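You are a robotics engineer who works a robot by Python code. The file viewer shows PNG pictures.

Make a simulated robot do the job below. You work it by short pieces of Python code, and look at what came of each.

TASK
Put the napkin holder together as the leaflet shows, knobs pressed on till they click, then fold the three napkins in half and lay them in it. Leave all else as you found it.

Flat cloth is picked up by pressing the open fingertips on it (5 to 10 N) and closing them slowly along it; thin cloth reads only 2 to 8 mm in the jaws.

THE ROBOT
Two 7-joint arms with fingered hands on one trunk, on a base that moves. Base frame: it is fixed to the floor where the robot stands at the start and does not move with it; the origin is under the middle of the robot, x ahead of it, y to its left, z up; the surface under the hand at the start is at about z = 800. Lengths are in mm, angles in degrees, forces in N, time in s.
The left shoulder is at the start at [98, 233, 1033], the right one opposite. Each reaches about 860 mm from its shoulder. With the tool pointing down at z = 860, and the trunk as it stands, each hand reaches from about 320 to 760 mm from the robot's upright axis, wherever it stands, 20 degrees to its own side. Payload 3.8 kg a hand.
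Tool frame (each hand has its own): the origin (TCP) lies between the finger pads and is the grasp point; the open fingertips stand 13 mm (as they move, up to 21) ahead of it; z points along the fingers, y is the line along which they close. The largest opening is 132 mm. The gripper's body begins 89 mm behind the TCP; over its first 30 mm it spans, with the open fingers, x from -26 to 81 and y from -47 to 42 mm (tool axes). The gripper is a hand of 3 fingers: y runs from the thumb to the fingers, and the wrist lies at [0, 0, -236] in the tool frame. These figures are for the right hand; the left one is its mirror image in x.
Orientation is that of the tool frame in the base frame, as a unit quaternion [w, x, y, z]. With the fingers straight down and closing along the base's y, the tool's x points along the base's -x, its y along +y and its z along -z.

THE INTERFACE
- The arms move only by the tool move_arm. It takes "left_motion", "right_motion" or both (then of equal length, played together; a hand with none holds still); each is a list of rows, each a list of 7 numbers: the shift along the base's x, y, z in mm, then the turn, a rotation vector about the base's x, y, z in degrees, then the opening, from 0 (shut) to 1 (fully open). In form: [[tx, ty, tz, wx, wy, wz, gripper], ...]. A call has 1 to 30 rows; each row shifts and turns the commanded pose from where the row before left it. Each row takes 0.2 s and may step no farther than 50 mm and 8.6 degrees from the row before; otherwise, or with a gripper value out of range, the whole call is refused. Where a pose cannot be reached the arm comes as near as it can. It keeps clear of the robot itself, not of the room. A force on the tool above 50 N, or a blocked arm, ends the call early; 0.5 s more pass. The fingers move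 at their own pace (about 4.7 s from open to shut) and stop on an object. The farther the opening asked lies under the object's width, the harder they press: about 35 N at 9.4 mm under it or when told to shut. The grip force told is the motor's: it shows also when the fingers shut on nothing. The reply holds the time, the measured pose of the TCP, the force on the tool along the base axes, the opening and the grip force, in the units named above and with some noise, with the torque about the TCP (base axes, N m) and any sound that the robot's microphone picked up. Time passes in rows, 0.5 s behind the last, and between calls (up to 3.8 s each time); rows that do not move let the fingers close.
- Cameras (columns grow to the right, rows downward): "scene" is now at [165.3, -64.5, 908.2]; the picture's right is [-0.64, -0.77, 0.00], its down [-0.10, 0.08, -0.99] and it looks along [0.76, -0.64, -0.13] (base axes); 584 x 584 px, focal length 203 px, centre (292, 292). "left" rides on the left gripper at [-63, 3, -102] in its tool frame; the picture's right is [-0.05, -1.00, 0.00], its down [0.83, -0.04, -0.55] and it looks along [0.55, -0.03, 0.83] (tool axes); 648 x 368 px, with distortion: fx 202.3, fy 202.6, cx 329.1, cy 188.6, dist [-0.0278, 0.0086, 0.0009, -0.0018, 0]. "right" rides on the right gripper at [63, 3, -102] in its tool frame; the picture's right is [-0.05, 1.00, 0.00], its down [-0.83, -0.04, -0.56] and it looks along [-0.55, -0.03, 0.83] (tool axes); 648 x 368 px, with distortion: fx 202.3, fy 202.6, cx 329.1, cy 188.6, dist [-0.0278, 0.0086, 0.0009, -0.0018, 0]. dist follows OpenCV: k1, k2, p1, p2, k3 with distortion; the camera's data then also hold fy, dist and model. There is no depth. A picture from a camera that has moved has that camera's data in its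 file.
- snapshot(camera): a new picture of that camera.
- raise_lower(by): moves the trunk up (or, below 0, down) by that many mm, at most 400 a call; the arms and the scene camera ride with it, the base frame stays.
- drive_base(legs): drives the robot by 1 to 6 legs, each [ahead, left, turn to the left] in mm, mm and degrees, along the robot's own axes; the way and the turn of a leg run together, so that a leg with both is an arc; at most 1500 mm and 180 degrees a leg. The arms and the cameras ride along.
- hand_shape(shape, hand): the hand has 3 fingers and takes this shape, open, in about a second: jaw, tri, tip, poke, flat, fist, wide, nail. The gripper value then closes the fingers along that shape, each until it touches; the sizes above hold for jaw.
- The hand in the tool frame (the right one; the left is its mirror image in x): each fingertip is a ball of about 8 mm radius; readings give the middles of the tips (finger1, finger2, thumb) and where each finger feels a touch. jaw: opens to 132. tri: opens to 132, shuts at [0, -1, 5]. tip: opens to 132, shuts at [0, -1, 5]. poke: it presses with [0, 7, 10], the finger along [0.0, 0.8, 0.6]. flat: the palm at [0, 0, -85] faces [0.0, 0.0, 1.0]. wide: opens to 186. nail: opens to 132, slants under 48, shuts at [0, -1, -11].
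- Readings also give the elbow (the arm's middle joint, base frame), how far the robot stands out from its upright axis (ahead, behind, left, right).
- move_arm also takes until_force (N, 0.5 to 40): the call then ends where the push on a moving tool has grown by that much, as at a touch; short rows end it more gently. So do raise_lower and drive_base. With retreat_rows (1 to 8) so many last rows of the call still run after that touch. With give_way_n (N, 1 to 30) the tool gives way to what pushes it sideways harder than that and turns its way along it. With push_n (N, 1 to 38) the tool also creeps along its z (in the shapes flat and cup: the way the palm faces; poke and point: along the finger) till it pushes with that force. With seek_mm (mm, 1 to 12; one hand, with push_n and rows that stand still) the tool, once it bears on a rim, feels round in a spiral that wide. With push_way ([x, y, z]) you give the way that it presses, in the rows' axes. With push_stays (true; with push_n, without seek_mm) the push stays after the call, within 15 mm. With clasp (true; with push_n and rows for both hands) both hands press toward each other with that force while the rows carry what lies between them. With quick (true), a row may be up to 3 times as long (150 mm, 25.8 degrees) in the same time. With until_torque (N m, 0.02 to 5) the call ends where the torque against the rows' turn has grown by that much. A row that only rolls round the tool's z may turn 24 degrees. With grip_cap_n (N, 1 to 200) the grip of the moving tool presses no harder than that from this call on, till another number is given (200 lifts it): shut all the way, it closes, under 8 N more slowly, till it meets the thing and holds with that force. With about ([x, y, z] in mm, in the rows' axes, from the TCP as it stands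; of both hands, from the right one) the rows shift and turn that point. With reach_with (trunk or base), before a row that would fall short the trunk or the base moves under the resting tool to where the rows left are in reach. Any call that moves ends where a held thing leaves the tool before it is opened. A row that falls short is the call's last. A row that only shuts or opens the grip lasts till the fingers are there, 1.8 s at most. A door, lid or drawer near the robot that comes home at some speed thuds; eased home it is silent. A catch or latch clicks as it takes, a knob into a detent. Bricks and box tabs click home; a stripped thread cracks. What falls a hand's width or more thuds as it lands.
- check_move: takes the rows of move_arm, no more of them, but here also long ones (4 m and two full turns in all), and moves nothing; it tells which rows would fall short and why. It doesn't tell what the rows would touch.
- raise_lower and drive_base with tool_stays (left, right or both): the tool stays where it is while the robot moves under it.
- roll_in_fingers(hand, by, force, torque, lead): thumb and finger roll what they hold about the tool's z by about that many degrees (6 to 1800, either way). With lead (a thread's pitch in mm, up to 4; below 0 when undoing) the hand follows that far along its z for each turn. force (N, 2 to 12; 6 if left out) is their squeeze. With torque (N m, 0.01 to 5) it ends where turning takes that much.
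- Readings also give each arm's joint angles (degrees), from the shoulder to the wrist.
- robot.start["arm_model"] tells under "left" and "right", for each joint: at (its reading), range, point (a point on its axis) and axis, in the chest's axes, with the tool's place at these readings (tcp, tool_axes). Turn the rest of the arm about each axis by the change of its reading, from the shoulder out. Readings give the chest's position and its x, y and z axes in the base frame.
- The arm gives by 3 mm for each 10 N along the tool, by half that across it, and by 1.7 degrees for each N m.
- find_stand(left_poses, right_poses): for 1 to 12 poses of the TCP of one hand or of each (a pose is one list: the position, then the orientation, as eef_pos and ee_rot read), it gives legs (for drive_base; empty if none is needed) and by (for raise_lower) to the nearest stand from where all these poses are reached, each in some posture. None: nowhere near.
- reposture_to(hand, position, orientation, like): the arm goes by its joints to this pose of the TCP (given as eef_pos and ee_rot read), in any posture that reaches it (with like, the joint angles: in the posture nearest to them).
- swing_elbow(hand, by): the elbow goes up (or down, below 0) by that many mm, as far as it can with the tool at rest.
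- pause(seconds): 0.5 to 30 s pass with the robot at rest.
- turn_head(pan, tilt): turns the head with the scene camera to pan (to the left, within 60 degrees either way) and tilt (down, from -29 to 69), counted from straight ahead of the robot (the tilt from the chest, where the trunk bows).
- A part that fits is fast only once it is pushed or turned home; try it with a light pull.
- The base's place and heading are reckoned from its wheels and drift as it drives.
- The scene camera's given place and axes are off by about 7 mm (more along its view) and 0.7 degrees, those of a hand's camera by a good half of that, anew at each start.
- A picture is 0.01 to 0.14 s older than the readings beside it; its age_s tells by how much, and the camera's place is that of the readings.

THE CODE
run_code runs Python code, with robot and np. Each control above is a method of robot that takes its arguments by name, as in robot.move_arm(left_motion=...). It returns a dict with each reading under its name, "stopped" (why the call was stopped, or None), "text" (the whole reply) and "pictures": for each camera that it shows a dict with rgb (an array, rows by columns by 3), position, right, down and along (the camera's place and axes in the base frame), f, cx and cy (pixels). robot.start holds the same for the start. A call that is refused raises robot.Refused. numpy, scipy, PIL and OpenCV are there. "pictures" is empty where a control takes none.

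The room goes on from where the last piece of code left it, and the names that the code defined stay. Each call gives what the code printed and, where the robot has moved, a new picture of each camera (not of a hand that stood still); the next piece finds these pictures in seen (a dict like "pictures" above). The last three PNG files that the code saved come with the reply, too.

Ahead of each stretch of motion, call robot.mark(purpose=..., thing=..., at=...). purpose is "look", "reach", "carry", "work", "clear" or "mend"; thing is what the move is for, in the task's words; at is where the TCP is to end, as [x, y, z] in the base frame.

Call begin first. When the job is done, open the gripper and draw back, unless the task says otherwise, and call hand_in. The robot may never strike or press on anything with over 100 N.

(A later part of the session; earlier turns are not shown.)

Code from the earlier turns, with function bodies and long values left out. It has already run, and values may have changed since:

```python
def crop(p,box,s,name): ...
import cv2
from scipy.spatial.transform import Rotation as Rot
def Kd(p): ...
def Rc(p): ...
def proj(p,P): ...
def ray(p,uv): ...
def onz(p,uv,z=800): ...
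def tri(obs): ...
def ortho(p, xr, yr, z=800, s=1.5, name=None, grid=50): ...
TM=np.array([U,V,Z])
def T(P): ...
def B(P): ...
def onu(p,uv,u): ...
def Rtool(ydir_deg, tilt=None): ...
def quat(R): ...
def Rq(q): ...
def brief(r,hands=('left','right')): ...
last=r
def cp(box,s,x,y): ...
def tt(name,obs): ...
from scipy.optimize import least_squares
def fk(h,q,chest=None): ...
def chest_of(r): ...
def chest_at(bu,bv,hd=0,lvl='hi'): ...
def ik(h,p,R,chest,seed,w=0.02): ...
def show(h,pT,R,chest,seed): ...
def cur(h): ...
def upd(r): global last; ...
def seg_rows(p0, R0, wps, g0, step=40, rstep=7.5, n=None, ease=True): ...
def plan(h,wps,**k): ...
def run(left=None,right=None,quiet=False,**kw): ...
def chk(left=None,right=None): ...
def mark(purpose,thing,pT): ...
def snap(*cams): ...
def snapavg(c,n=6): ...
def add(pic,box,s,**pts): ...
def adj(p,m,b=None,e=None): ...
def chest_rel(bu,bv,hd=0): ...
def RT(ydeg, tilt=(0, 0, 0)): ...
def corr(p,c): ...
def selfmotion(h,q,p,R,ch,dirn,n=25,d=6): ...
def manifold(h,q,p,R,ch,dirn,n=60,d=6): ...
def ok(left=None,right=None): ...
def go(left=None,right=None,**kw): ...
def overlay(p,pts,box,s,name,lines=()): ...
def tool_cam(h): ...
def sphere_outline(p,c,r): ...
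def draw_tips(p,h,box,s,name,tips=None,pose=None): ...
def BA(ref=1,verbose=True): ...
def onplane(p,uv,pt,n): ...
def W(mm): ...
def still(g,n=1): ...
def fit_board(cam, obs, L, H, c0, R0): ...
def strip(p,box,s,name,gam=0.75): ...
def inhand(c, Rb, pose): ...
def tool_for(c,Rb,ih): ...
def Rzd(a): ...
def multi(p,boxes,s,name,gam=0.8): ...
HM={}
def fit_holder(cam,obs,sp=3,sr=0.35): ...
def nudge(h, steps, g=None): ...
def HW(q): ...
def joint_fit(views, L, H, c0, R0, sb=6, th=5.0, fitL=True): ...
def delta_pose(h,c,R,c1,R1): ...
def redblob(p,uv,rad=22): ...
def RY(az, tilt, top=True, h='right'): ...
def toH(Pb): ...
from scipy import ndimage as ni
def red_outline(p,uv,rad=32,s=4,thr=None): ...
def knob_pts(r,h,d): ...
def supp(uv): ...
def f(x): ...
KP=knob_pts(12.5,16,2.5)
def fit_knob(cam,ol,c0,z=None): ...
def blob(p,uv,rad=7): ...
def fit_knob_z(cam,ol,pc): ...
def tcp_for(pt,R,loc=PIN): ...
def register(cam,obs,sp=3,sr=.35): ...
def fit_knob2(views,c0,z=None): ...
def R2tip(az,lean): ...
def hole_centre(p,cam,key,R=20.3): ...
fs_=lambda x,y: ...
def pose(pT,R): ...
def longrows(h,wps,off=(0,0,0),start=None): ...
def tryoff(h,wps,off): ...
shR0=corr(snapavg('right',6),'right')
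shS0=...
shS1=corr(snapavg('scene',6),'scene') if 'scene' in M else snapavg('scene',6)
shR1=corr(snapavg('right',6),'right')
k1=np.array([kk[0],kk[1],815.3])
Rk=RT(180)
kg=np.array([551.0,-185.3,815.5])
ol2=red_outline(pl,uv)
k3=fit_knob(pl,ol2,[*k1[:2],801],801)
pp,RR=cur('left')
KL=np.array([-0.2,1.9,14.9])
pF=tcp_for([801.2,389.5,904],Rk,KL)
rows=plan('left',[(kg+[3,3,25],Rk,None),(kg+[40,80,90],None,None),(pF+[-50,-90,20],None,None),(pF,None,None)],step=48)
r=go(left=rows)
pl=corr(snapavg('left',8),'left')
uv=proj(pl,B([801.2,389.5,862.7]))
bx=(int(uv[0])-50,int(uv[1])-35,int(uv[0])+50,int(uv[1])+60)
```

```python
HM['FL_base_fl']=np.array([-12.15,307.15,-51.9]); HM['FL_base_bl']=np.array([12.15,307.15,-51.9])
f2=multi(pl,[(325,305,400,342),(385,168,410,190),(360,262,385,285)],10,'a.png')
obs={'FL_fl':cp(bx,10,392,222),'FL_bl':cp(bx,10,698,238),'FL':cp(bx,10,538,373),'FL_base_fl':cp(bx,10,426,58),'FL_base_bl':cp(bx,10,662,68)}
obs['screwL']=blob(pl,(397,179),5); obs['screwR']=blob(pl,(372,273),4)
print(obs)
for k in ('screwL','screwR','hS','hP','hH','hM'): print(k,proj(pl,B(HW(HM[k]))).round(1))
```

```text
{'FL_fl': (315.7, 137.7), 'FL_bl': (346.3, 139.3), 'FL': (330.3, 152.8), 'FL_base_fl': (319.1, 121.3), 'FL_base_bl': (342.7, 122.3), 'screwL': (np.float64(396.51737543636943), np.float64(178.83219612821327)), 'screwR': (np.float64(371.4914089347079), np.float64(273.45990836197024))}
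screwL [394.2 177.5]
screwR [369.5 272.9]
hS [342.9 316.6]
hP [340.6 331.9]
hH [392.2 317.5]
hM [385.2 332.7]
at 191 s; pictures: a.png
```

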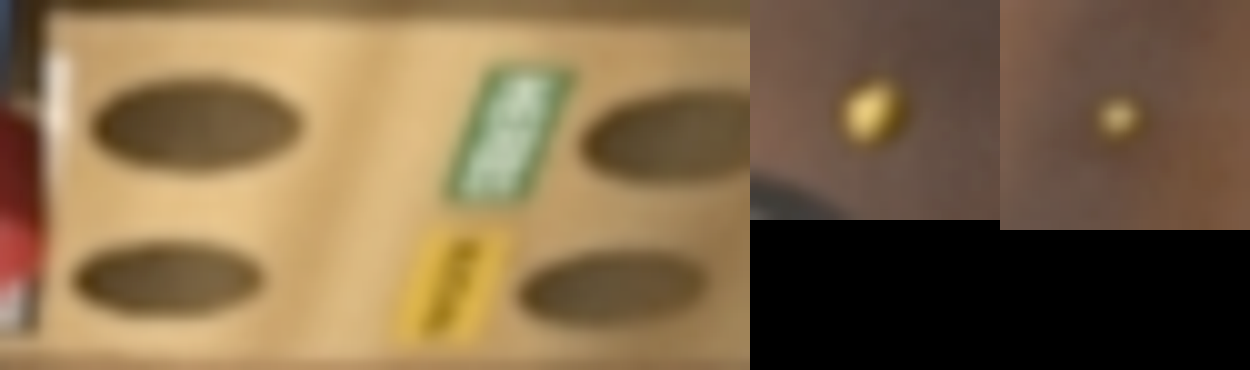

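```python
obs['hS']=f2(197,125); obs['hP']=f2(168,280); obs['hM']=f2(612,289); obs['screwL']=f2(875,112); obs['screwR']=f2(1118,118)
plr=register(pl,obs)
# knob outline: only the unoccluded arcs, by hand
arc=[cp(bx,10,*q) for q in [(420,443),(460,429),(510,425),(560,436),(610,464),(650,505),(680,560),(690,640),(691,710),(680,780),(645,840),(590,882),(520,903),(460,902),(400,886),(340,850),(295,795),(273,720)]]
def fit_arc(cam,arc,x0,zfix=None):
    arc=np.array(arc)
    def f(x):
        h=cv2.convexHull(proj(cam,B(KP+[x[0],x[1],x[2]])).astype(np.float32))
        d=[cv2.pointPolygonTest(h,(float(a),float(b)),True) for a,b in arc]
        return np.r_[d,(x[2]-zfix)/3 if zfix is not None else 0]
    s=least_squares(f,np.array(x0,float),diff_step=1e-4); print('arc fit',s.x.round(1),np.abs(s.fun).max().round(2)); return s.x
pp,RR=cur('left'); kn=T(pp+RR@KL); print('nominal',kn)
a=fit_arc(pl,arc,kn,kn[2]); b=fit_arc(plr,arc,kn,kn[2]+T(plr['position']-pl['position'])[2])
print('peg',HW(HM['FL']),'needed shift',(HW(HM['FL'])-b).round(1))
print('peg in raw',T(onz(pl,obs['FL'],862.7)))
print(KP[:,2].max())
```

```text
reg [-1.5  0.7  0.9] [0.25 0.27 0.06] {'FL_fl': [0.2, 0.5], 'FL_bl': [-0.2, 0.3], 'FL': [0.1, 0.1], 'FL_base_fl': [0.1, -0.8], 'FL_base_bl': [0.3, -0.6], 'screwL': [-0.9, -0.3], 'screwR': [-0.5, 0.3], 'hS': [-0.2, 0.1], 'hP': [0.3, -0.1], 'hM': [0.4, 0.1]}
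nominal [800.4 390.3 903.3]
arc fit [800.2 390.6 903.4] 0.6
arc fit [798.1 391.6 904.1] 0.57
peg [801.20401525 389.47798405 862.7       ] needed shift [  3.1  -2.1 -41.4]
peg in raw [803.5 388.8 862.7]
18.493737466510137
at 191 s; pictures: none, as the robot has not moved
```

```python
rows=nudge('left',[(1.6,-1.0,-8),(1.5,-0.9,-13),(0,0,-8)])
r=run(left=rows)
pl=corr(snapavg('left',8),'left')
strip(pl,bx,10,'a.png')
print({k:proj(pl,B(HW(HM[k])+[2.3,-0.7,0])).round(1) for k in ('screwL','screwR','hS','hP','hM')})
```

```text
t 191.8 stopped None base [215.1, -124.0, -20.8] chest [228.7, -126.0, 1147.2] out [620.0, 280.0, 550.0, 580.0] travel [-442.0, 39.0]
left T [805.8 387.8 889.8] F [ 0.  -0.1 -0.1] tq [0.04, 0.02, 0.0] w 19.4 g 15.4 j [86.4, 74.5, -73.2, 71.7, -84.3, 82.0, 15.8] el [ 514.5  443.4 1164.9]
  > left_touch: [[-8.6, 12.6, 4.9], [7.8, 12.1, 5.9], [-0.2, -10.8, 3.8]]
  > left joints allow a turn about the tool's z of: [180.0, -150.0]
{'screwL': array([400.1, 190.1]), 'screwR': array([371.6, 288.7]), 'hS': array([342.9, 333.7]), 'hP': array([340.5, 348.3]), 'hM': array([387.7, 349. ])}
at 192 s; pictures: scene, left, a.png
```

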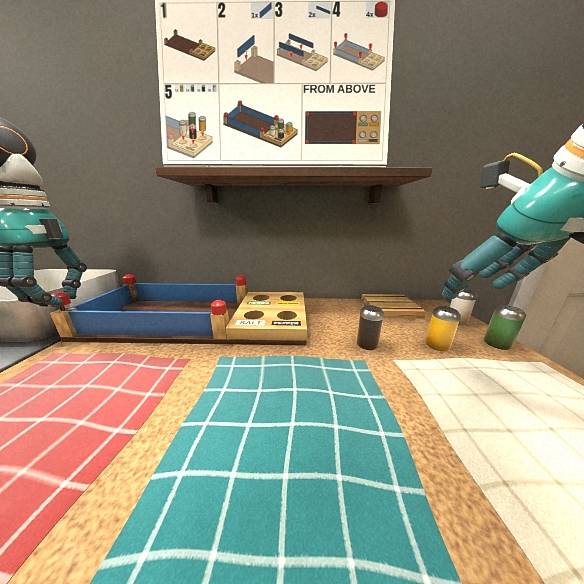

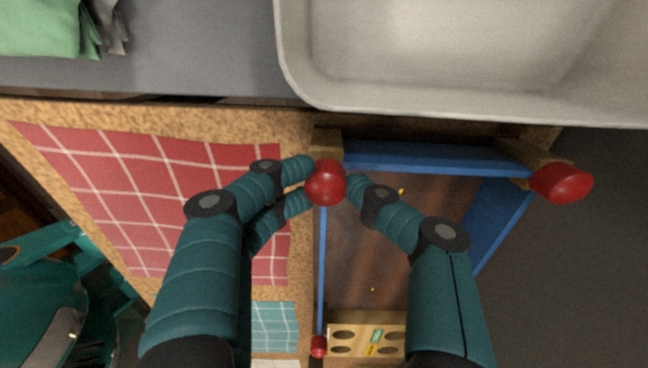

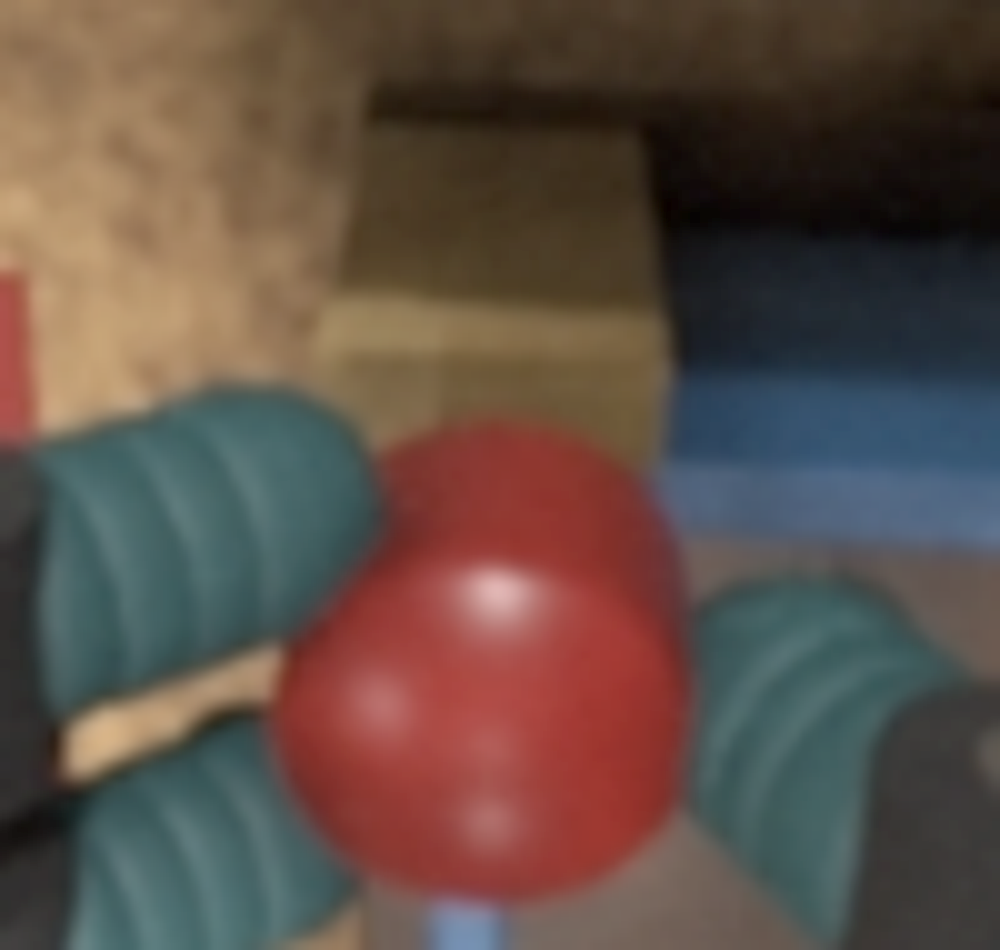

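```python
obs={'FL_fl':cp(bx,10,314,346),'FL_bl':cp(bx,10,672,362),'FL_base_fl':cp(bx,10,368,118),'FL_base_bl':cp(bx,10,638,130)}
obs['screwR']=blob(pl,(372,289),4)
def dark(p,uv,rx,ry):
    x0,y0=int(uv[0]-rx),int(uv[1]-ry); im=p['rgb'][y0:y0+2*ry+1,x0:x0+2*rx+1].astype(float).sum(2); hi=np.percentile(im,90); lo=np.percentile(im,10)
    m=ni.zoom(im,4,order=3,grid_mode=True,mode='nearest')<(hi+lo)/2; lab,n=ni.label(m); k=lab[m.shape[0]//2,m.shape[1]//2]; cy,cx=ni.center_of_mass(lab==k); return (x0+(cx+.5)/4-.5,y0+(cy+.5)/4-.5)
obs['hS']=dark(pl,(343,334),13,7); obs['hP']=dark(pl,(341,349),12,6); obs['hM']=dark(pl,(388,349),12,6)
print(obs)
plr=register(pl,obs)
arc=[cp(bx,10,*q) for q in [(420,440),(460,425),(510,420),(560,431),(610,458),(650,500),(680,560),(690,640),(691,710),(680,780),(645,840),(590,882),(520,903),(460,902),(400,886),(340,850),(295,795),(273,720)]]
pp,RR=cur('left'); kn=T(pp+RR@KL); print('nominal',kn)
b=fit_arc(plr,arc,kn,kn[2]+T(plr['position']-pl['position'])[2])
print('needed shift',(HW(HM['FL'])-b).round(1))
```

```text
{'FL_fl': (307.9, 150.1), 'FL_bl': (343.7, 151.7), 'FL_base_fl': (313.3, 127.3), 'FL_base_bl': (340.3, 128.5), 'screwR': (np.float64(372.36018009004505), np.float64(289.1105552776388)), 'hS': (np.float64(342.45399175412297), np.float64(334.2559032983508)), 'hP': (np.float64(339.78028281750267), np.float64(349.0852454642476)), 'hM': (np.float64(389.2663926499033), np.float64(349.8499516441006))}
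reg [-1.7  0.8  0.3] [ 0.2   0.12 -0.05] {'FL_fl': [-0.0, 0.1], 'FL_bl': [-0.0, -0.1], 'FL_base_fl': [-0.1, -0.1], 'FL_base_bl': [0.1, -0.1], 'screwR': [-0.6, 0.2], 'hS': [0.6, 0.1], 'hP': [0.9, -0.1], 'hM': [-1.3, -0.0]}
nominal [803.9 388.1 874.9]
arc fit [801.6 390.1 875.6] 0.64
needed shift [ -0.4  -0.6 -12.9]
at 192 s; pictures: none, as the robot has not moved
```

```python
rows=nudge('left',[(-0.4,-0.5,-2.5),(0,0,-3),(0,0,-2.5),(0,0,-2)])
r=run(left=rows,until_force=4)
pl=corr(snapavg('left',6),'left'); strip(pl,bx,10,'a.png')
ps=snapavg('scene',6); uv=proj(ps,B([801,389.5,872])); strip(ps,(int(uv[0])-35,int(uv[1])-30,int(uv[0])+35,int(uv[1])+25),12,'b.png')
```

```text
t 193.0 stopped None base [215.1, -124.0, -20.8] chest [228.7, -126.0, 1147.2] out [620.0, 280.0, 550.0, 580.0] travel [-442.0, 39.0]
left T [805.5 388.  879.8] F [-0.1  0.2  0.1] tq [0.04, 0.03, 0.0] w 19.4 g 14.2 j [85.5, 74.1, -73.3, 71.6, -84.5, 80.9, 15.8] el [ 515.2  443.7 1160.8]
  > left_touch: [[-7.6, 12.5, 5.3], [6.6, 11.9, 6.3], [0.6, -10.7, 4.0]]
  > left joints allow a turn about the tool's z of: [180.0, -150.0]
at 193 s; pictures: scene, left, a.png, b.png
```

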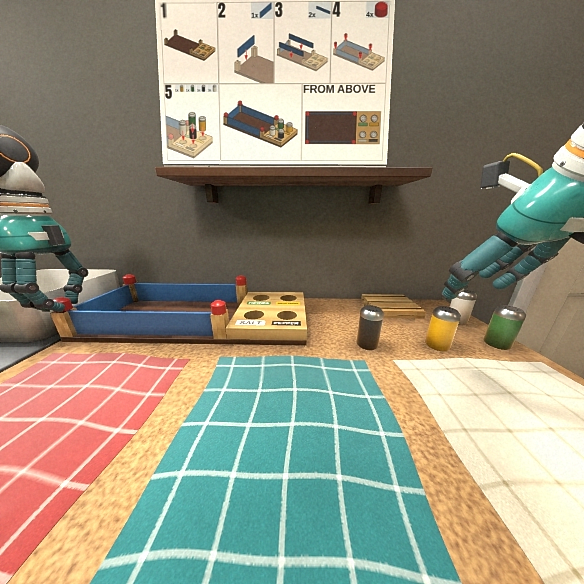

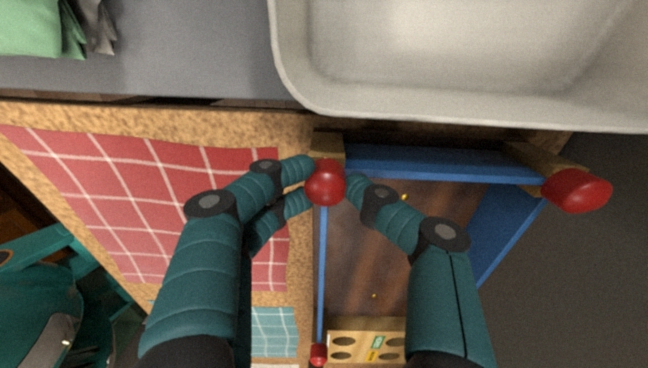

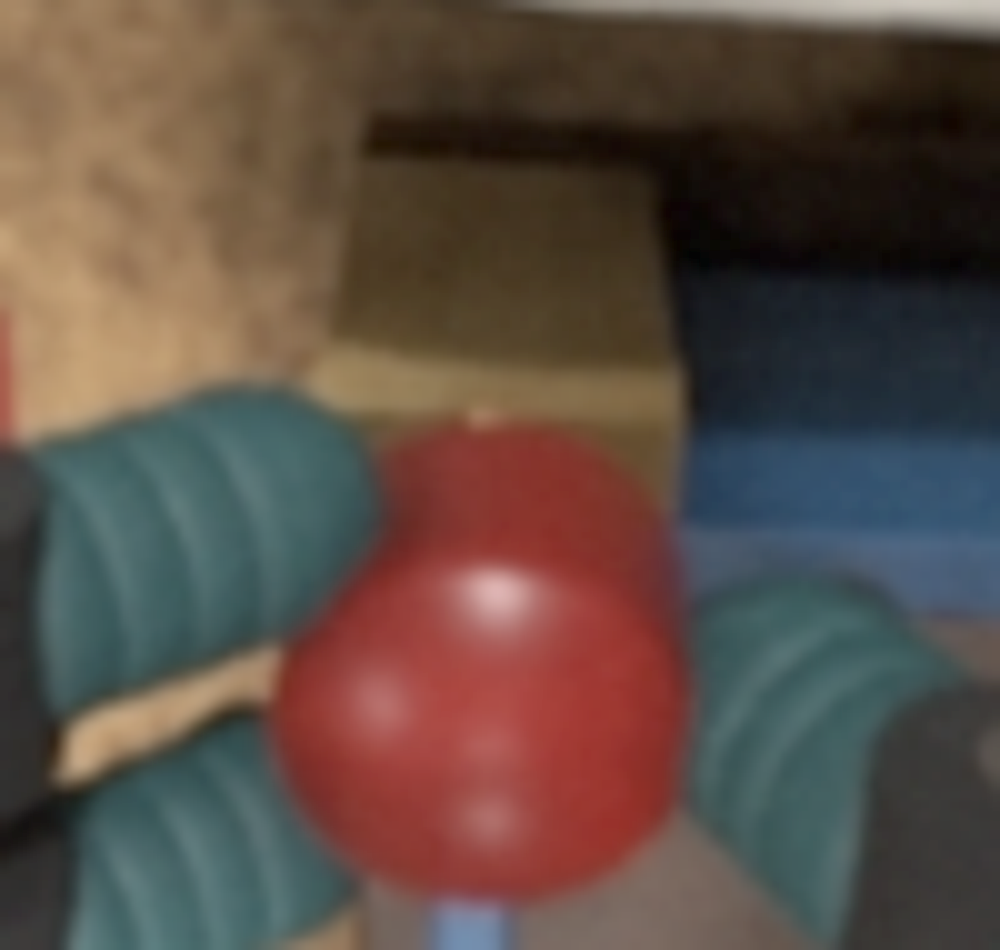

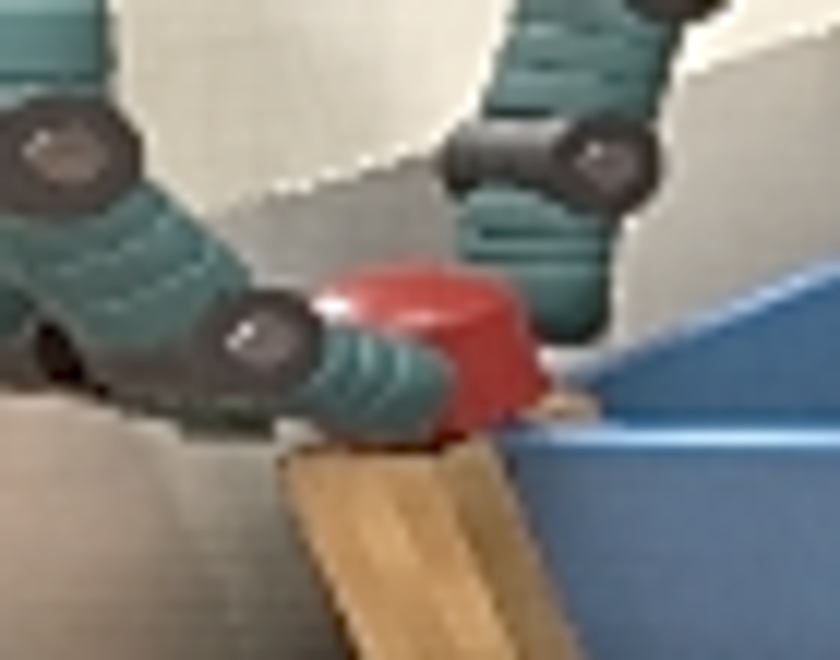

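```python
mark('work','knob',[803.5,388,893])
rows=nudge('left',[(0,0,-0.5)],W(31))+still(W(31),2)+nudge('left',[(-0.8,0,9),(-0.8,0,10)],W(31))+nudge('left',[(-0.3,0,7)],W(18))+still(0,1)
r=run(left=rows); print(r['left_fingertips'])
ps=snapavg('scene',6); uv=proj(ps,B([801,389.5,882])); strip(ps,(int(uv[0])-35,int(uv[1])-30,int(uv[0])+35,int(uv[1])+25),12,'b.png')
```

```text
t 196.9 stopped None base [215.1, -124.0, -20.8] chest [228.7, -126.1, 1147.2] out [610.0, 280.0, 550.0, 580.0] travel [-442.0, 39.0]
left T [803.7 387.8 904.5] F [ 0.2 -0.   0. ] tq [0.03, 0.03, 0.0] w 0.0 g 6.5 j [87.4, 75.4, -72.5, 72.6, -84.0, 83.6, 16.1] el [ 511.6  445.8 1171. ]
  > left joints allow a turn about the tool's z of: [180.0, -150.0]
[[-11.8, 2.7, 3.8], [12.9, 2.4, 4.0], [0.1, -5.0, 1.5]]
at 197 s; pictures: scene, left, b.png
```

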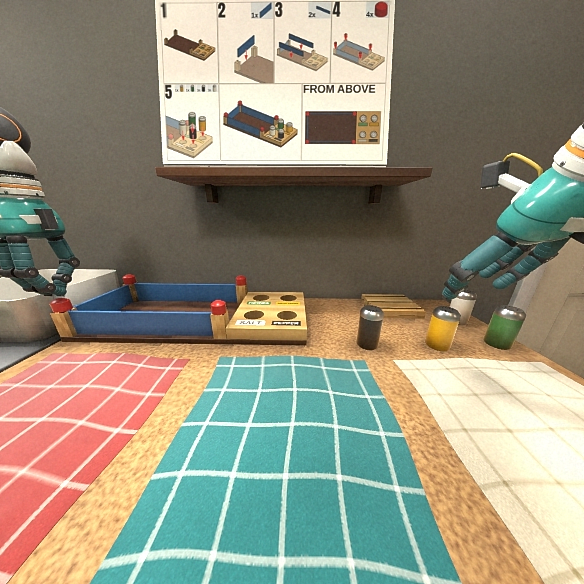

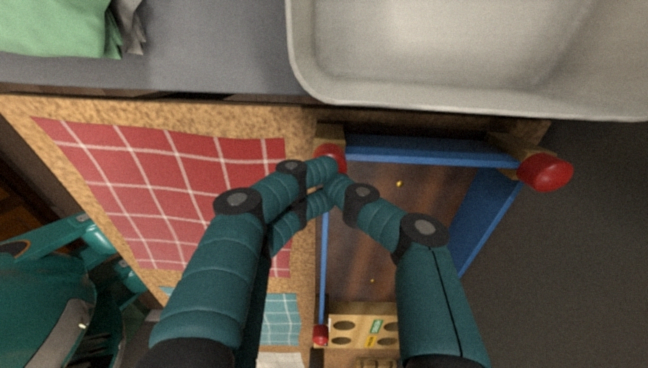

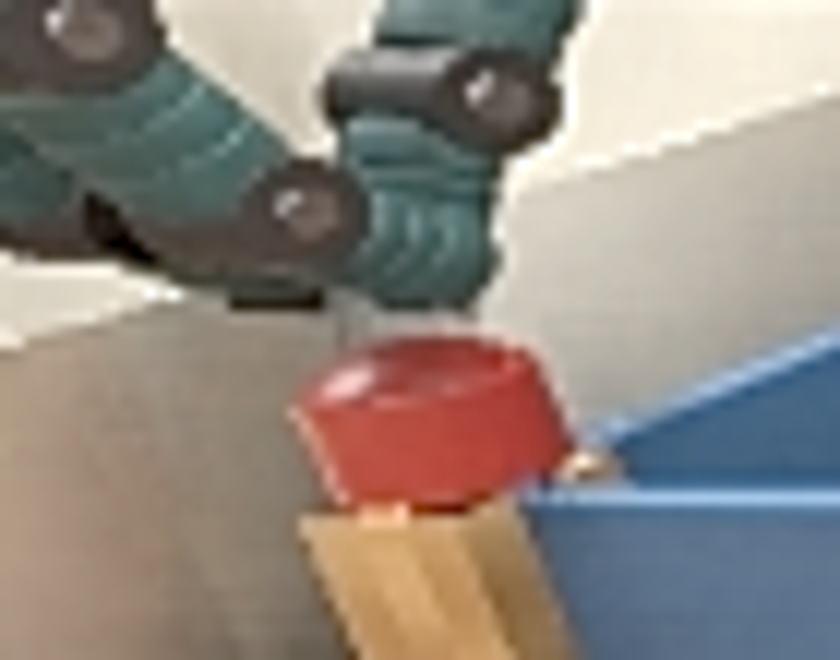

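```python
r=run(left=still(0,12),push_n=35); print(r['left_fingertips'])
ps=snapavg('scene',6); uv=proj(ps,B([801,389.5,882])); strip(ps,(int(uv[0])-35,int(uv[1])-30,int(uv[0])+35,int(uv[1])+25),12,'b.png')
```

```text
t 199.4 stopped None base [215.1, -124.0, -20.7] chest [225.3, -126.4, 1147.2] out [610.0, 280.0, 550.0, 580.0] travel [-442.0, 39.0]
left T [803.2 388.2 896.2] F [-6.9  3.1 33.9] tq [0.11, 0.05, 0.0] w 0.0 g 5.3 j [86.2, 75.1, -72.3, 72.5, -84.6, 82.1, 16.3] el [ 511.4  445.8 1166.2]
  > left_mean force: [-3.53, 3.66, 25.66]
  > left_touch: [[-6.6, 0.1, 11.6], [6.7, -0.2, 11.8], [0.3, -5.5, 11.3]]
  > right_mean force: [-0.53, -1.54, 1.17]
  > left joints allow a turn about the tool's z of: [180.0, -150.0]
  > heard: snap
[[-11.8, 2.7, 3.8], [12.9, 2.4, 4.0], [0.1, -6.4, 2.8]]
at 199 s; pictures: scene, left, b.png
```

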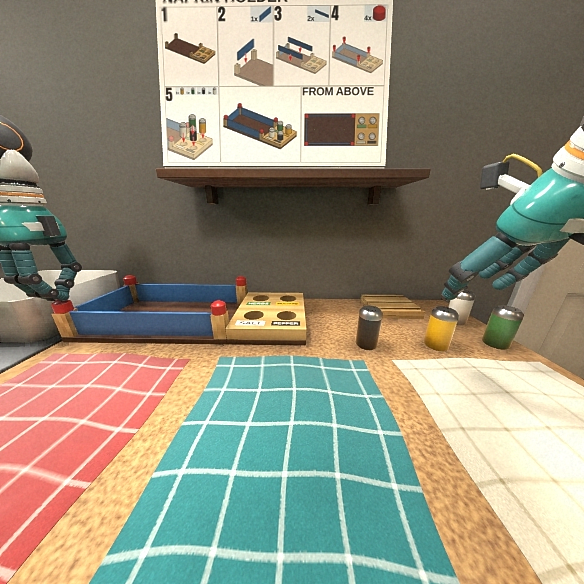

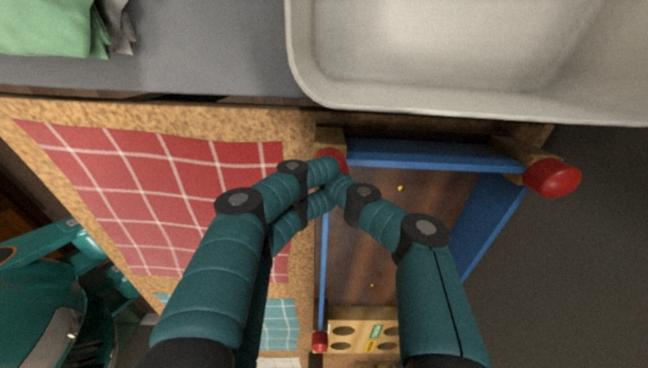

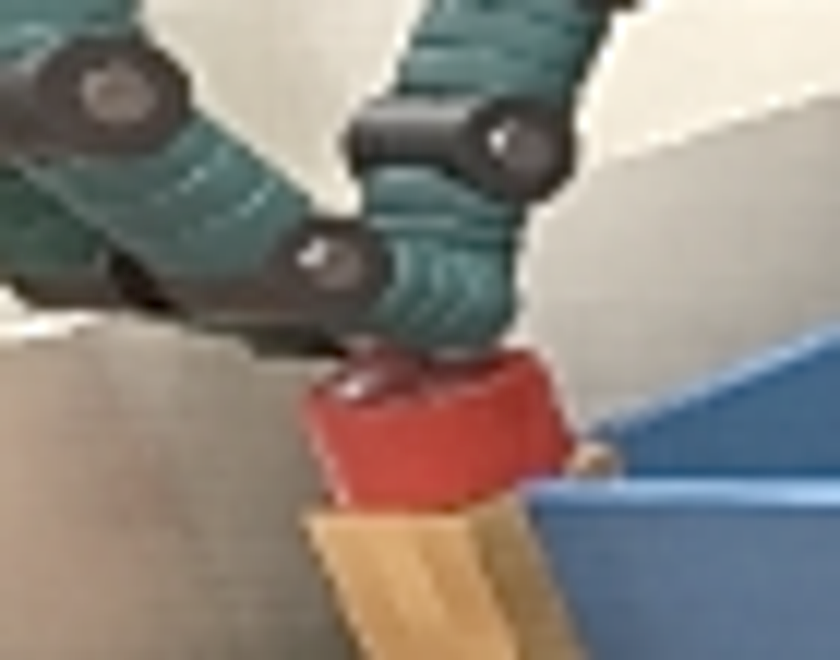

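```python
mark('clear','knob',[735,345,950])
rows=nudge('left',[(0,0,12),(-3,-2,22)],0)+nudge('left',[(-15,-10,22),(-30,-19,10),(-20,-12,2)],W(50))
r=run(left=rows)
if r['stopped']: print('STOP')
fa=multi(shR0,[(135,150,215,210),(290,180,350,240),(400,115,465,170)],7,'a.png')
fb=multi(shR1,[(155,55,245,135),(300,100,365,165),(395,45,475,115)],6,'b.png')
fc=multi(shS1,[(350,298,390,356),(418,298,466,356),(478,298,530,356)],10,'c.png')
```

```text
t 201.5 stopped None base [215.1, -124.0, -20.8] chest [228.9, -126.1, 1147.0] out [560.0, 280.0, 590.0, 580.0] travel [-443.0, 39.0]
left T [735.2 344.7 945.2] F [0.2 0.1 0. ] tq [0.0, 0.05, 0.0] w 49.8 g 0.0 j [87.8, 86.2, -69.3, 96.7, -81.9, 85.7, 30.6] el [ 466.5  474.8 1199. ]
  > left joints allow a turn about the tool's z of: [200.0, -140.0]
at 202 s; pictures: scene, left, a.png, b.png, c.png
```

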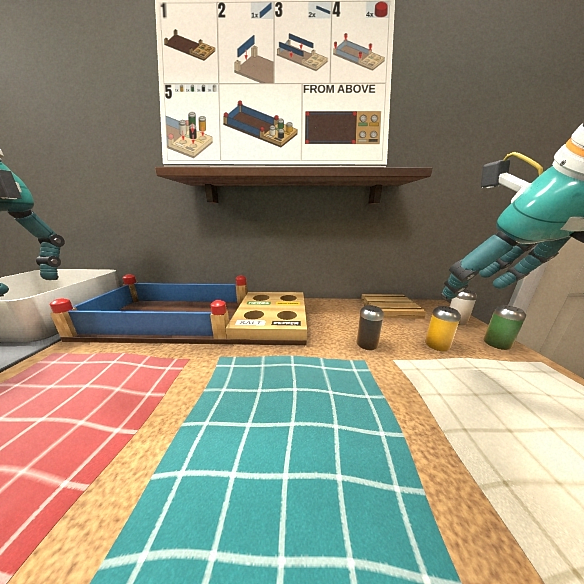

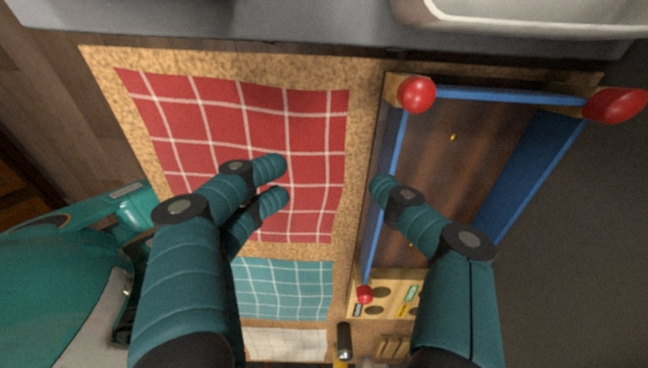

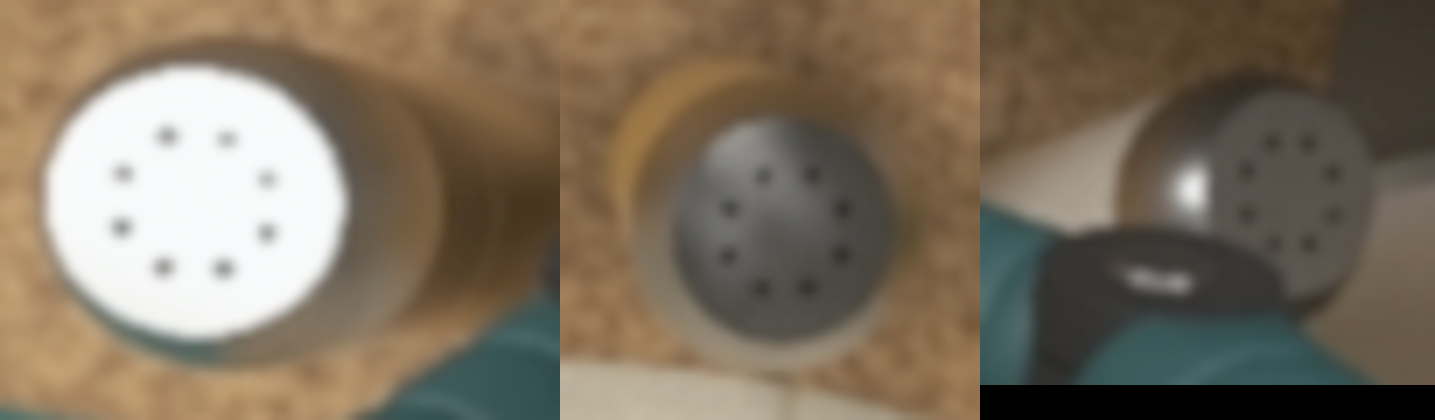

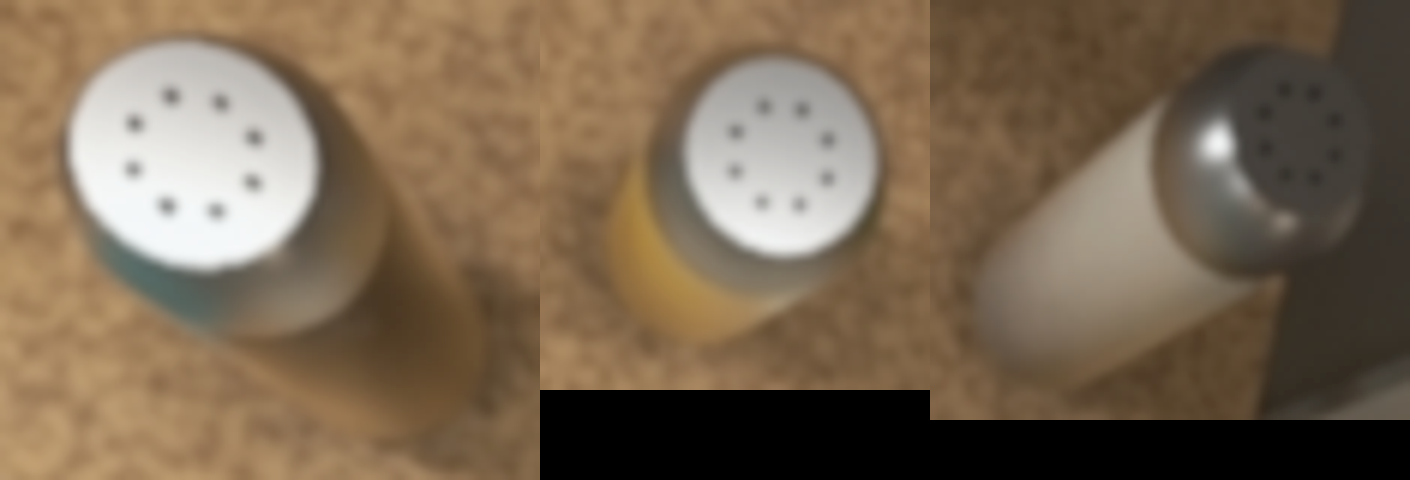

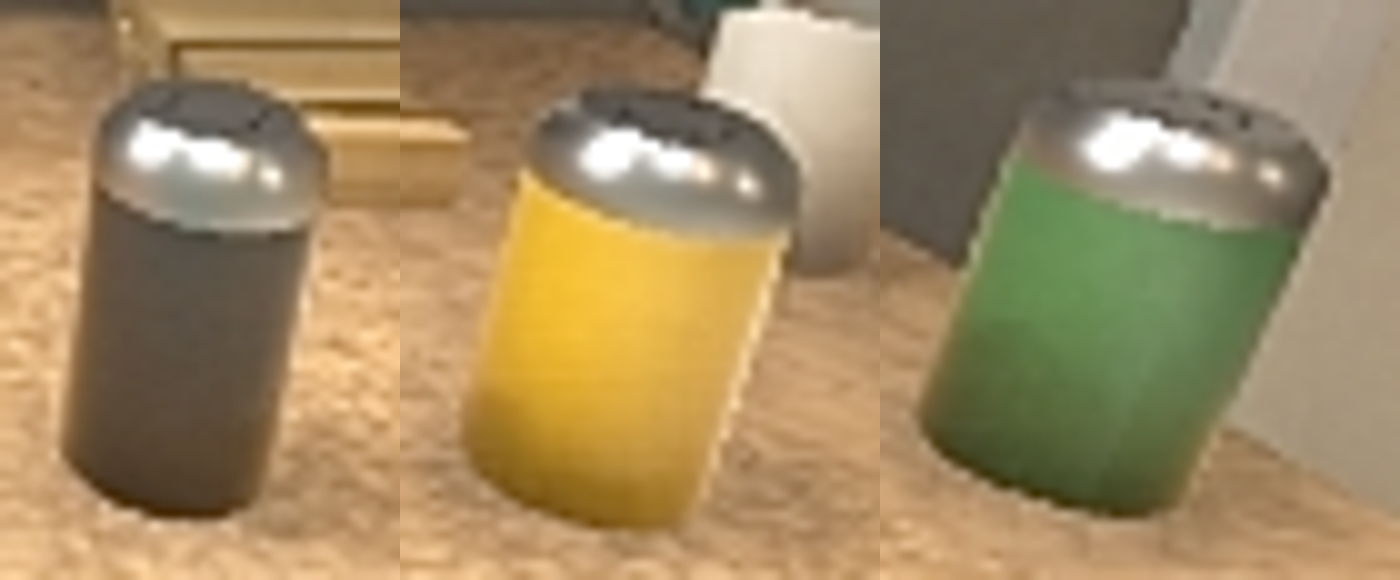

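```python
tp=tt('pepper top',[(shR0,fa(195,203)),(shR1,fb(193,153))])
tm=tt('mustard top',[(shR0,fa(787,231)),(shR1,fb(782,155))])
ts=tt('salt top',[(shR0,fa(1290,193)),(shR1,fb(1300,134))])
def cyl(c,r,zs,n=48):
    a=np.linspace(0,2*np.pi,n,endpoint=False); return np.concatenate([np.c_[c[0]+rr*np.cos(a),c[1]+rr*np.sin(a),np.full(n,z)] for rr,z in zip(np.broadcast_to(r,len(zs)),zs)])
def hull_d(cam,P,pts):
    h=cv2.convexHull(proj(cam,B(P)).astype(np.float32)); return np.array([cv2.pointPolygonTest(h,(float(a),float(b)),True) for a,b in pts])
# scene outlines of bodies
oS={'P':[(91,200),(78,320),(63,440),(80,480),(130,508),(190,519),(240,510),(262,485),(285,360),(308,240)],
    'M':[(520,180),(492,300),(464,425),(480,470),(540,508),(610,528),(670,528),(695,495),(740,370),(785,240)],
    'H':[(1008,165),(965,285),(922,410),(940,450),(1010,492),(1090,515),(1160,513),(1185,490),(1240,365),(1298,235)]}
SH={}
for k,c0 in (('P',(788,-183)),('M',(787,-316)),('H',(793,-435))):
    pts=[fc(*q) for q in oS[k]]
    s=least_squares(lambda x:hull_d(shS1,cyl(x[:2],x[2],[801,880]),pts),[*c0,19.],diff_step=1e-4); print(k,s.x.round(1),np.abs(s.fun).max().round(2)); SH[k]=s.x
    # height of the colour border in front
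for k,q in (('P',(215,230)),('M',(700,238)),('H',(1200,226))):
    d=ray(shS1,fc(*q))[0]; o=shS1['position']; c=B([*SH[k][:2],0]); 
    a=d[:2]@d[:2]; b=2*d[:2]@(o-c)[:2]; cc=(o-c)[:2]@(o-c)[:2]-SH[k][2]**2; t=(-b-np.sqrt(b*b-4*a*cc))/2/a; print(k,'body top',T(o+t*d))
# mustard body from the hand camera
pts=[fb(*q) for q in [(645,150),(620,200),(608,245),(620,295),(660,332),(705,343),(750,328),(810,295)]]
s=least_squares(lambda x:np.r_[hull_d(shR1,cyl(x[:2],x[2],[801,864]),pts),(x[:2]-tm[:2])/.7],[*tm[:2],19.],diff_step=1e-4); print('M hand',s.x.round(1),s.fun.round(1))
pts=[fb(*q) for q in [(1160,100),(1080,170),(1000,240),(972,300),(990,355),(1050,388),(1110,368),(1190,325),(1270,283)]]
s=least_squares(lambda x:np.r_[hull_d(shR1,cyl(x[:2],x[2],[801,864]),pts),(x[:2]-ts[:2])/.7],[*ts[:2],19.],diff_step=1e-4); print('S hand',s.x.round(1),s.fun.round(1))
# flat top radius
for q in [(683,150),(878,160),(778,54),(785,257)]: print(np.linalg.norm(T(onz(shR1,fb(*q),tm[2]))[:2]-tm[:2]).round(1),end=' ')
# holes
for q in [(93,127),(303,125),(197,76),(197,172)]: print(T(onz(plr,f2(*q),836)))
s0=snapavg('scene',4); fh=multi(shS0,[(228,300,305,350)],16,'a.png')
```

```text
pepper top [ 788.5 -184.7  877.4] [[0.0, -0.0], [-0.1, 0.0]]
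mustard top [ 787.3 -317.5  877.7] [[0.1, -0.0], [-0.1, -0.0]]
salt top [ 884.  -427.2  878.5] [[0.3, -0.0], [-0.3, 0.0]]
P [ 787.9 -183.1   18.6] 0.2
M [ 787.2 -316.7   19.4] 0.5
H [ 792.2 -435.1   19. ] 0.32
P body top [ 769.8 -178.7  860.8]
M body top [ 768.5 -311.7  861.1]
H body top [ 775.3 -426.5  860.9]
M hand [ 787.2 -318.    19.8] [ 0.1  0.1  0.3  0.3  0.4  0.  -0.2 -0.7 -0.1 -0.8]
S hand [ 884.4 -427.7   19.6] [-0.7 -0.2  0.2  0.8  1.1  0.9 -0.2 -0.4 -0.9  0.5 -0.7]
15.7 15.9 15.7 15.9 [819.8 105.2 836. ]
[853.6 106.9 836. ]
[835.4 122.6 836. ]
[837.8  90.  836. ]
at 202 s; pictures: a.png
```

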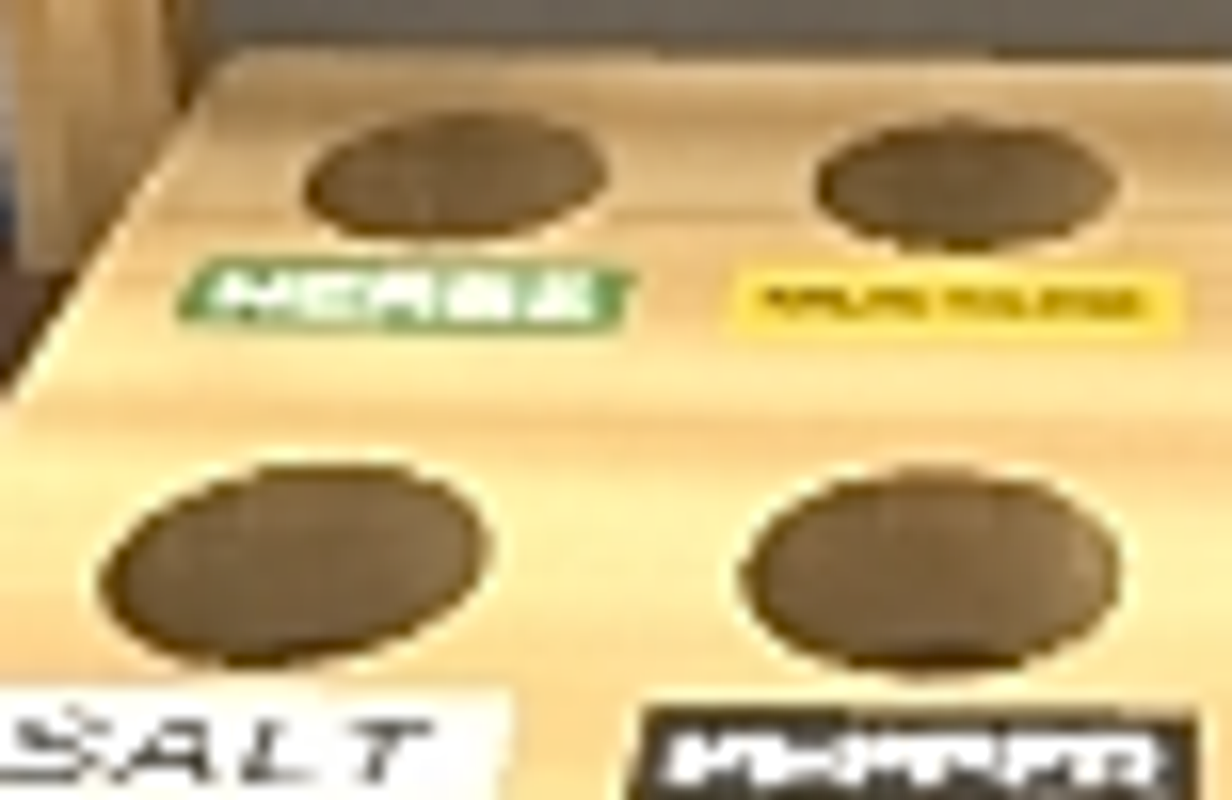

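```python
for a,b in (((738,577),(1123,572)),((815,187),(1120,184)),((97,585),(493,545))):
    A=T(onz(shS0,fh(*a),836));Bb=T(onz(shS0,fh(*b),836)); print(A,Bb,np.linalg.norm(A-Bb).round(1))
print(last['right_fingertips'])
def Rpin(az,lean,D=38.4):
    # thumb and finger2 level, across a cylinder of width D
    sep=D+16; dy=np.sqrt(sep**2-11.6**2-1.5**2); d=np.array([-11.6,dy,1.5])/sep
    z=np.array([0,0,1.]);z=z-d*(d@z);z/=np.linalg.norm(z); n=np.cross(d,z); Q=np.array([n,d,z]).T
    return Rzd(az)@Rot.from_rotvec(np.radians(B([0,-lean,0]))).as_matrix()@Rtool(270)@Q.T
PS=np.array([-6.0,0,5.0])
for lean in (30,33,36):
    R=Rpin(0,lean); p=tcp_for([0,0,0],R,PS)
    for t in ([12,26.5,5],[-11.8,26.5,5.8],[-0.2,-26.5,4.3]):
        x=p+TM@R@np.array(t); print(x.round(1),np.hypot(*x[:2]).round(1),end=' | ')
    print()
def shelf_gap(pT,R):
    ax=TM@R[:,2]; best=1e9
    for s in np.arange(100,260,5):
        c=np.array(pT)-s*ax; du=max(889-c[0],0); dz=max(1100-c[2],0,c[2]-1114); 
        best=min(best,np.hypot(du,dz)-42)
    return round(best,1)
for az,lean in ((10,30),(15,33),(20,33),(30,35),(35,38)):
    R=Rpin(az,lean); print(az,lean,[shelf_gap(tcp_for([935,-29,z],R,PS),R) for z in (865,895,900)])
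```

```text
[835.6  -7.4 836. ] [837.3 -48.8 836. ] 41.4
[931.8  -8.9 836. ] [933.6 -50.2 836. ] 41.3
[832.8  60.7 836. ] [841.5  19.9 836. ] 41.7
[[11.6, 38.6, 5.9], [-12.0, 38.7, 4.9], [-0.2, -39.7, 4.7]]
[ 19.8 -22.   12.1] 29.6 | [  0.  -27.1  -0.1] 27.1 | [ 0.  27.1 -0. ] 27.1 | 
[ 19.2 -22.   13.2] 29.2 | [  0.  -27.1  -0.1] 27.1 | [ 0.  27.1 -0. ] 27.1 | 
[ 18.4 -22.   14.2] 28.7 | [  0.  -27.1  -0. ] 27.1 | [ 0.  27.1 -0. ] 27.1 | 
10 30 [np.float64(29.5), np.float64(14.6), np.float64(12.1)]
15 33 [np.float64(39.8), np.float64(23.7), np.float64(21.0)]
20 33 [np.float64(37.8), np.float64(21.9), np.float64(19.3)]
30 35 [np.float64(38.5), np.float64(22.6), np.float64(20.0)]
35 38 [np.float64(44.5), np.float64(28.0), np.float64(25.3)]
at 202 s; pictures: none, as the robot has not moved
```

```python
Rg=Rpin(0,33); cM=np.array([787.3,-317.7,858.])
pg=tcp_for(cM,Rg,PS); print(pg)
mark('reach','mustard shaker',pg)
rows=plan('right',[(pg+[-22,2,38],Rg,W(60)),(pg+[-6,0,10],None,W(54)),(pg,None,W(50))],step=30)
r=go(right=rows)
pr=corr(snapavg('right',6),'right'); bx=(250,130,400,260); fa=multi(pr,[bx],7,'a.png')
pp,RR=cur('right')
for t in last['right_fingertips']: print(T(pp+RR@np.array(t)))
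print(proj(pr,B([*cM[:2],877.6])))
```

```text
[ 789.51326345 -316.28272059  865.35477967]
t 202.9 stopped None base [215.1, -124.0, -20.8] chest [228.8, -126.1, 1147.0] out [580.0, 280.0, 580.0, 570.0] travel [-443.0, 39.0]
right T [ 789.5 -316.4  864.9] F [ 0.1 -1.6  1.4] tq [0.26, 0.05, 0.14] w 48.6 g 0.0 j [66.0, 74.1, -57.8, 117.3, -131.9, 68.5, -36.2] el [ 478.7 -543.  1106. ]
  > right joints allow a turn about the tool's z of: [260.0, -150.0]
[ 808.2 -345.8  870.9]
[ 788.  -352.4  858.5]
[ 786.  -284.7  856.8]
[325.75909847 181.89909224]
at 203 s; pictures: scene, right, a.png
```

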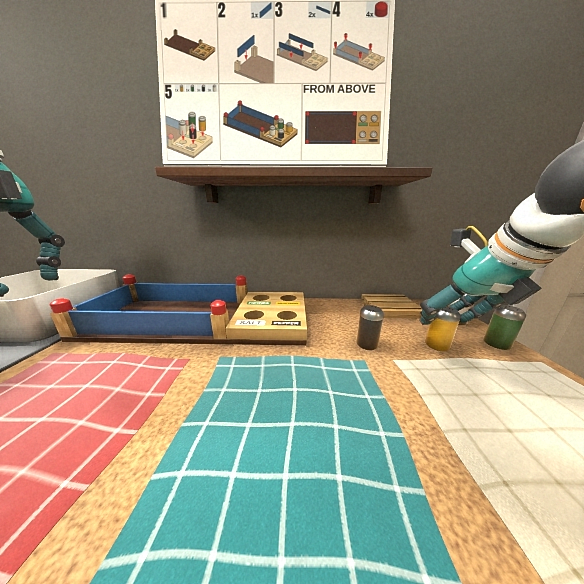

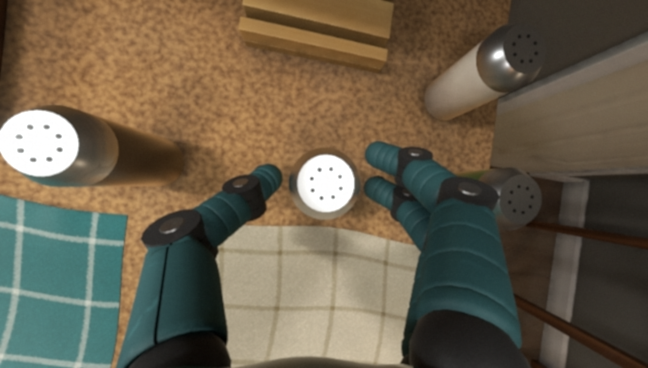

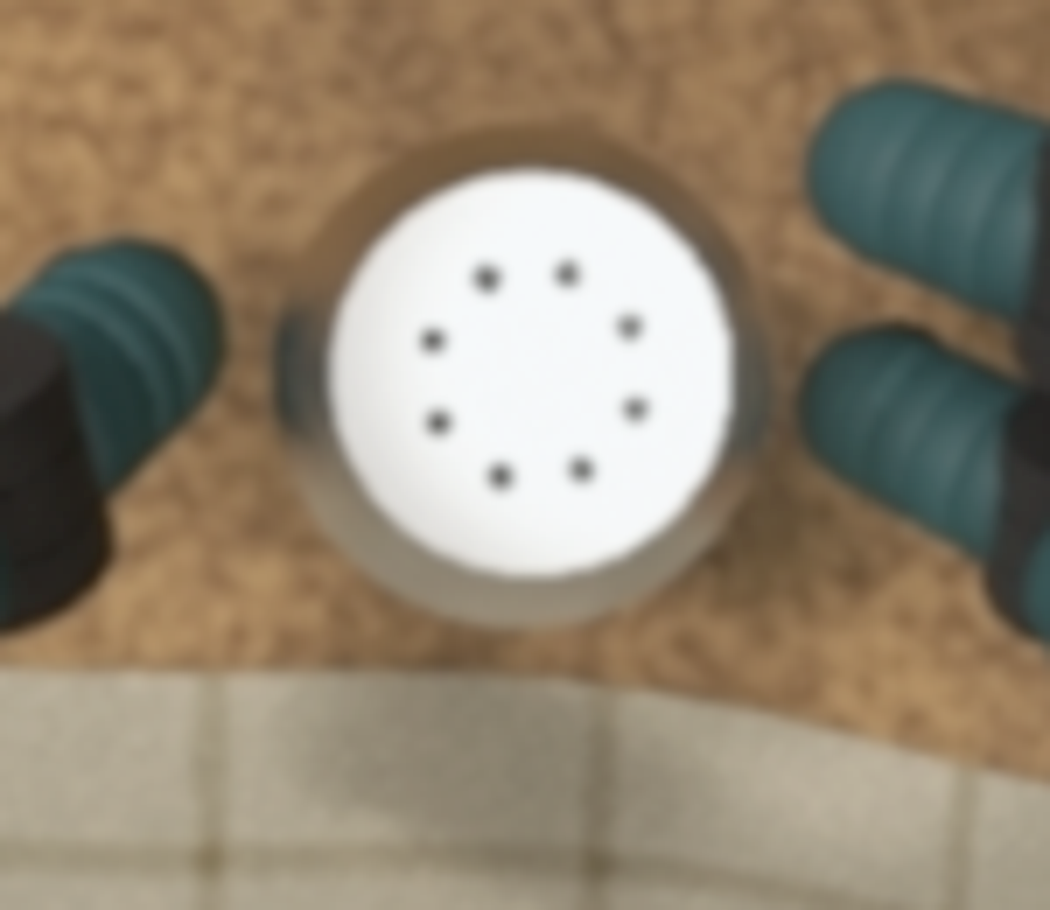

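```python
def captop(p,uv,rad=26):
    x0,y0=int(uv[0])-rad,int(uv[1])-rad; g_=p['rgb'][y0:y0+2*rad+1,x0:x0+2*rad+1].astype(float).mean(2)
    d=ni.gaussian_filter(g_,2.5)-ni.gaussian_filter(g_,0.8); mx=(d==ni.maximum_filter(d,5))
    yy,xx=np.nonzero(mx); rr=np.hypot(xx+x0-uv[0],yy+y0-uv[1]); o=[i for i in np.argsort(-d[yy,xx]) if rr[i]<rad*0.8][:8]; pts=[]
    for i in o:
        w=np.clip(d[yy[i]-2:yy[i]+3,xx[i]-2:xx[i]+3]-0.3*d[yy[i],xx[i]],0,None); cy,cx=ni.center_of_mass(w); pts.append((x0+xx[i]-2+cx,y0+yy[i]-2+cy))
    pts=np.array(pts); c=pts.mean(0); r_=np.linalg.norm(pts-c,axis=1); print('cap',c.round(2),'r',r_.mean().round(2),'sd',r_.std().round(2)); return c,r_.mean()
c0_,r0_=captop(pr,(326,183)); print(T(onz(pr,c0_,877.6)))
r=run(right=still(W(32),1)); print(r['right_fingertips'])
pr=corr(snapavg('right',6),'right'); c1_,r1_=captop(pr,(326,183)); print(T(onz(pr,c1_,877.6))); fa=multi(pr,[bx],7,'a.png')
```

```text
cap [325.83 183.07] r 15.26 sd 0.06
[ 786.7 -317.8  877.6]
t 204.2 stopped None base [215.1, -124.0, -20.8] chest [228.8, -126.0, 1147.0] out [570.0, 280.0, 580.0, 570.0] travel [-443.0, 39.0]
right T [ 789.3 -316.2  864.4] F [ 0.3 -1.5  1.9] tq [0.27, 0.04, 0.15] w 34.0 g 5.9 j [65.9, 74.1, -57.8, 117.4, -132.0, 68.4, -36.2] el [ 478.6 -542.9 1104.9]
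  > left_mean force: [0.26, -0.02, 0.06]
  > right_mean force: [-0.49, -1.57, 1.32]
  > right_touch: [[8.2, 19.6, 1.8], [-9.6, 20.0, 5.2], [-2.2, -18.6, 4.2]]
  > right joints allow a turn about the tool's z of: [260.0, -150.0]
[[12.5, 22.9, 4.1], [-11.3, 26.6, 4.6], [0.3, -25.6, 4.5]]
cap [327.16 183.62] r 15.27 sd 0.1
[ 786.3 -318.4  877.6]
at 204 s; pictures: scene, right, a.png
```

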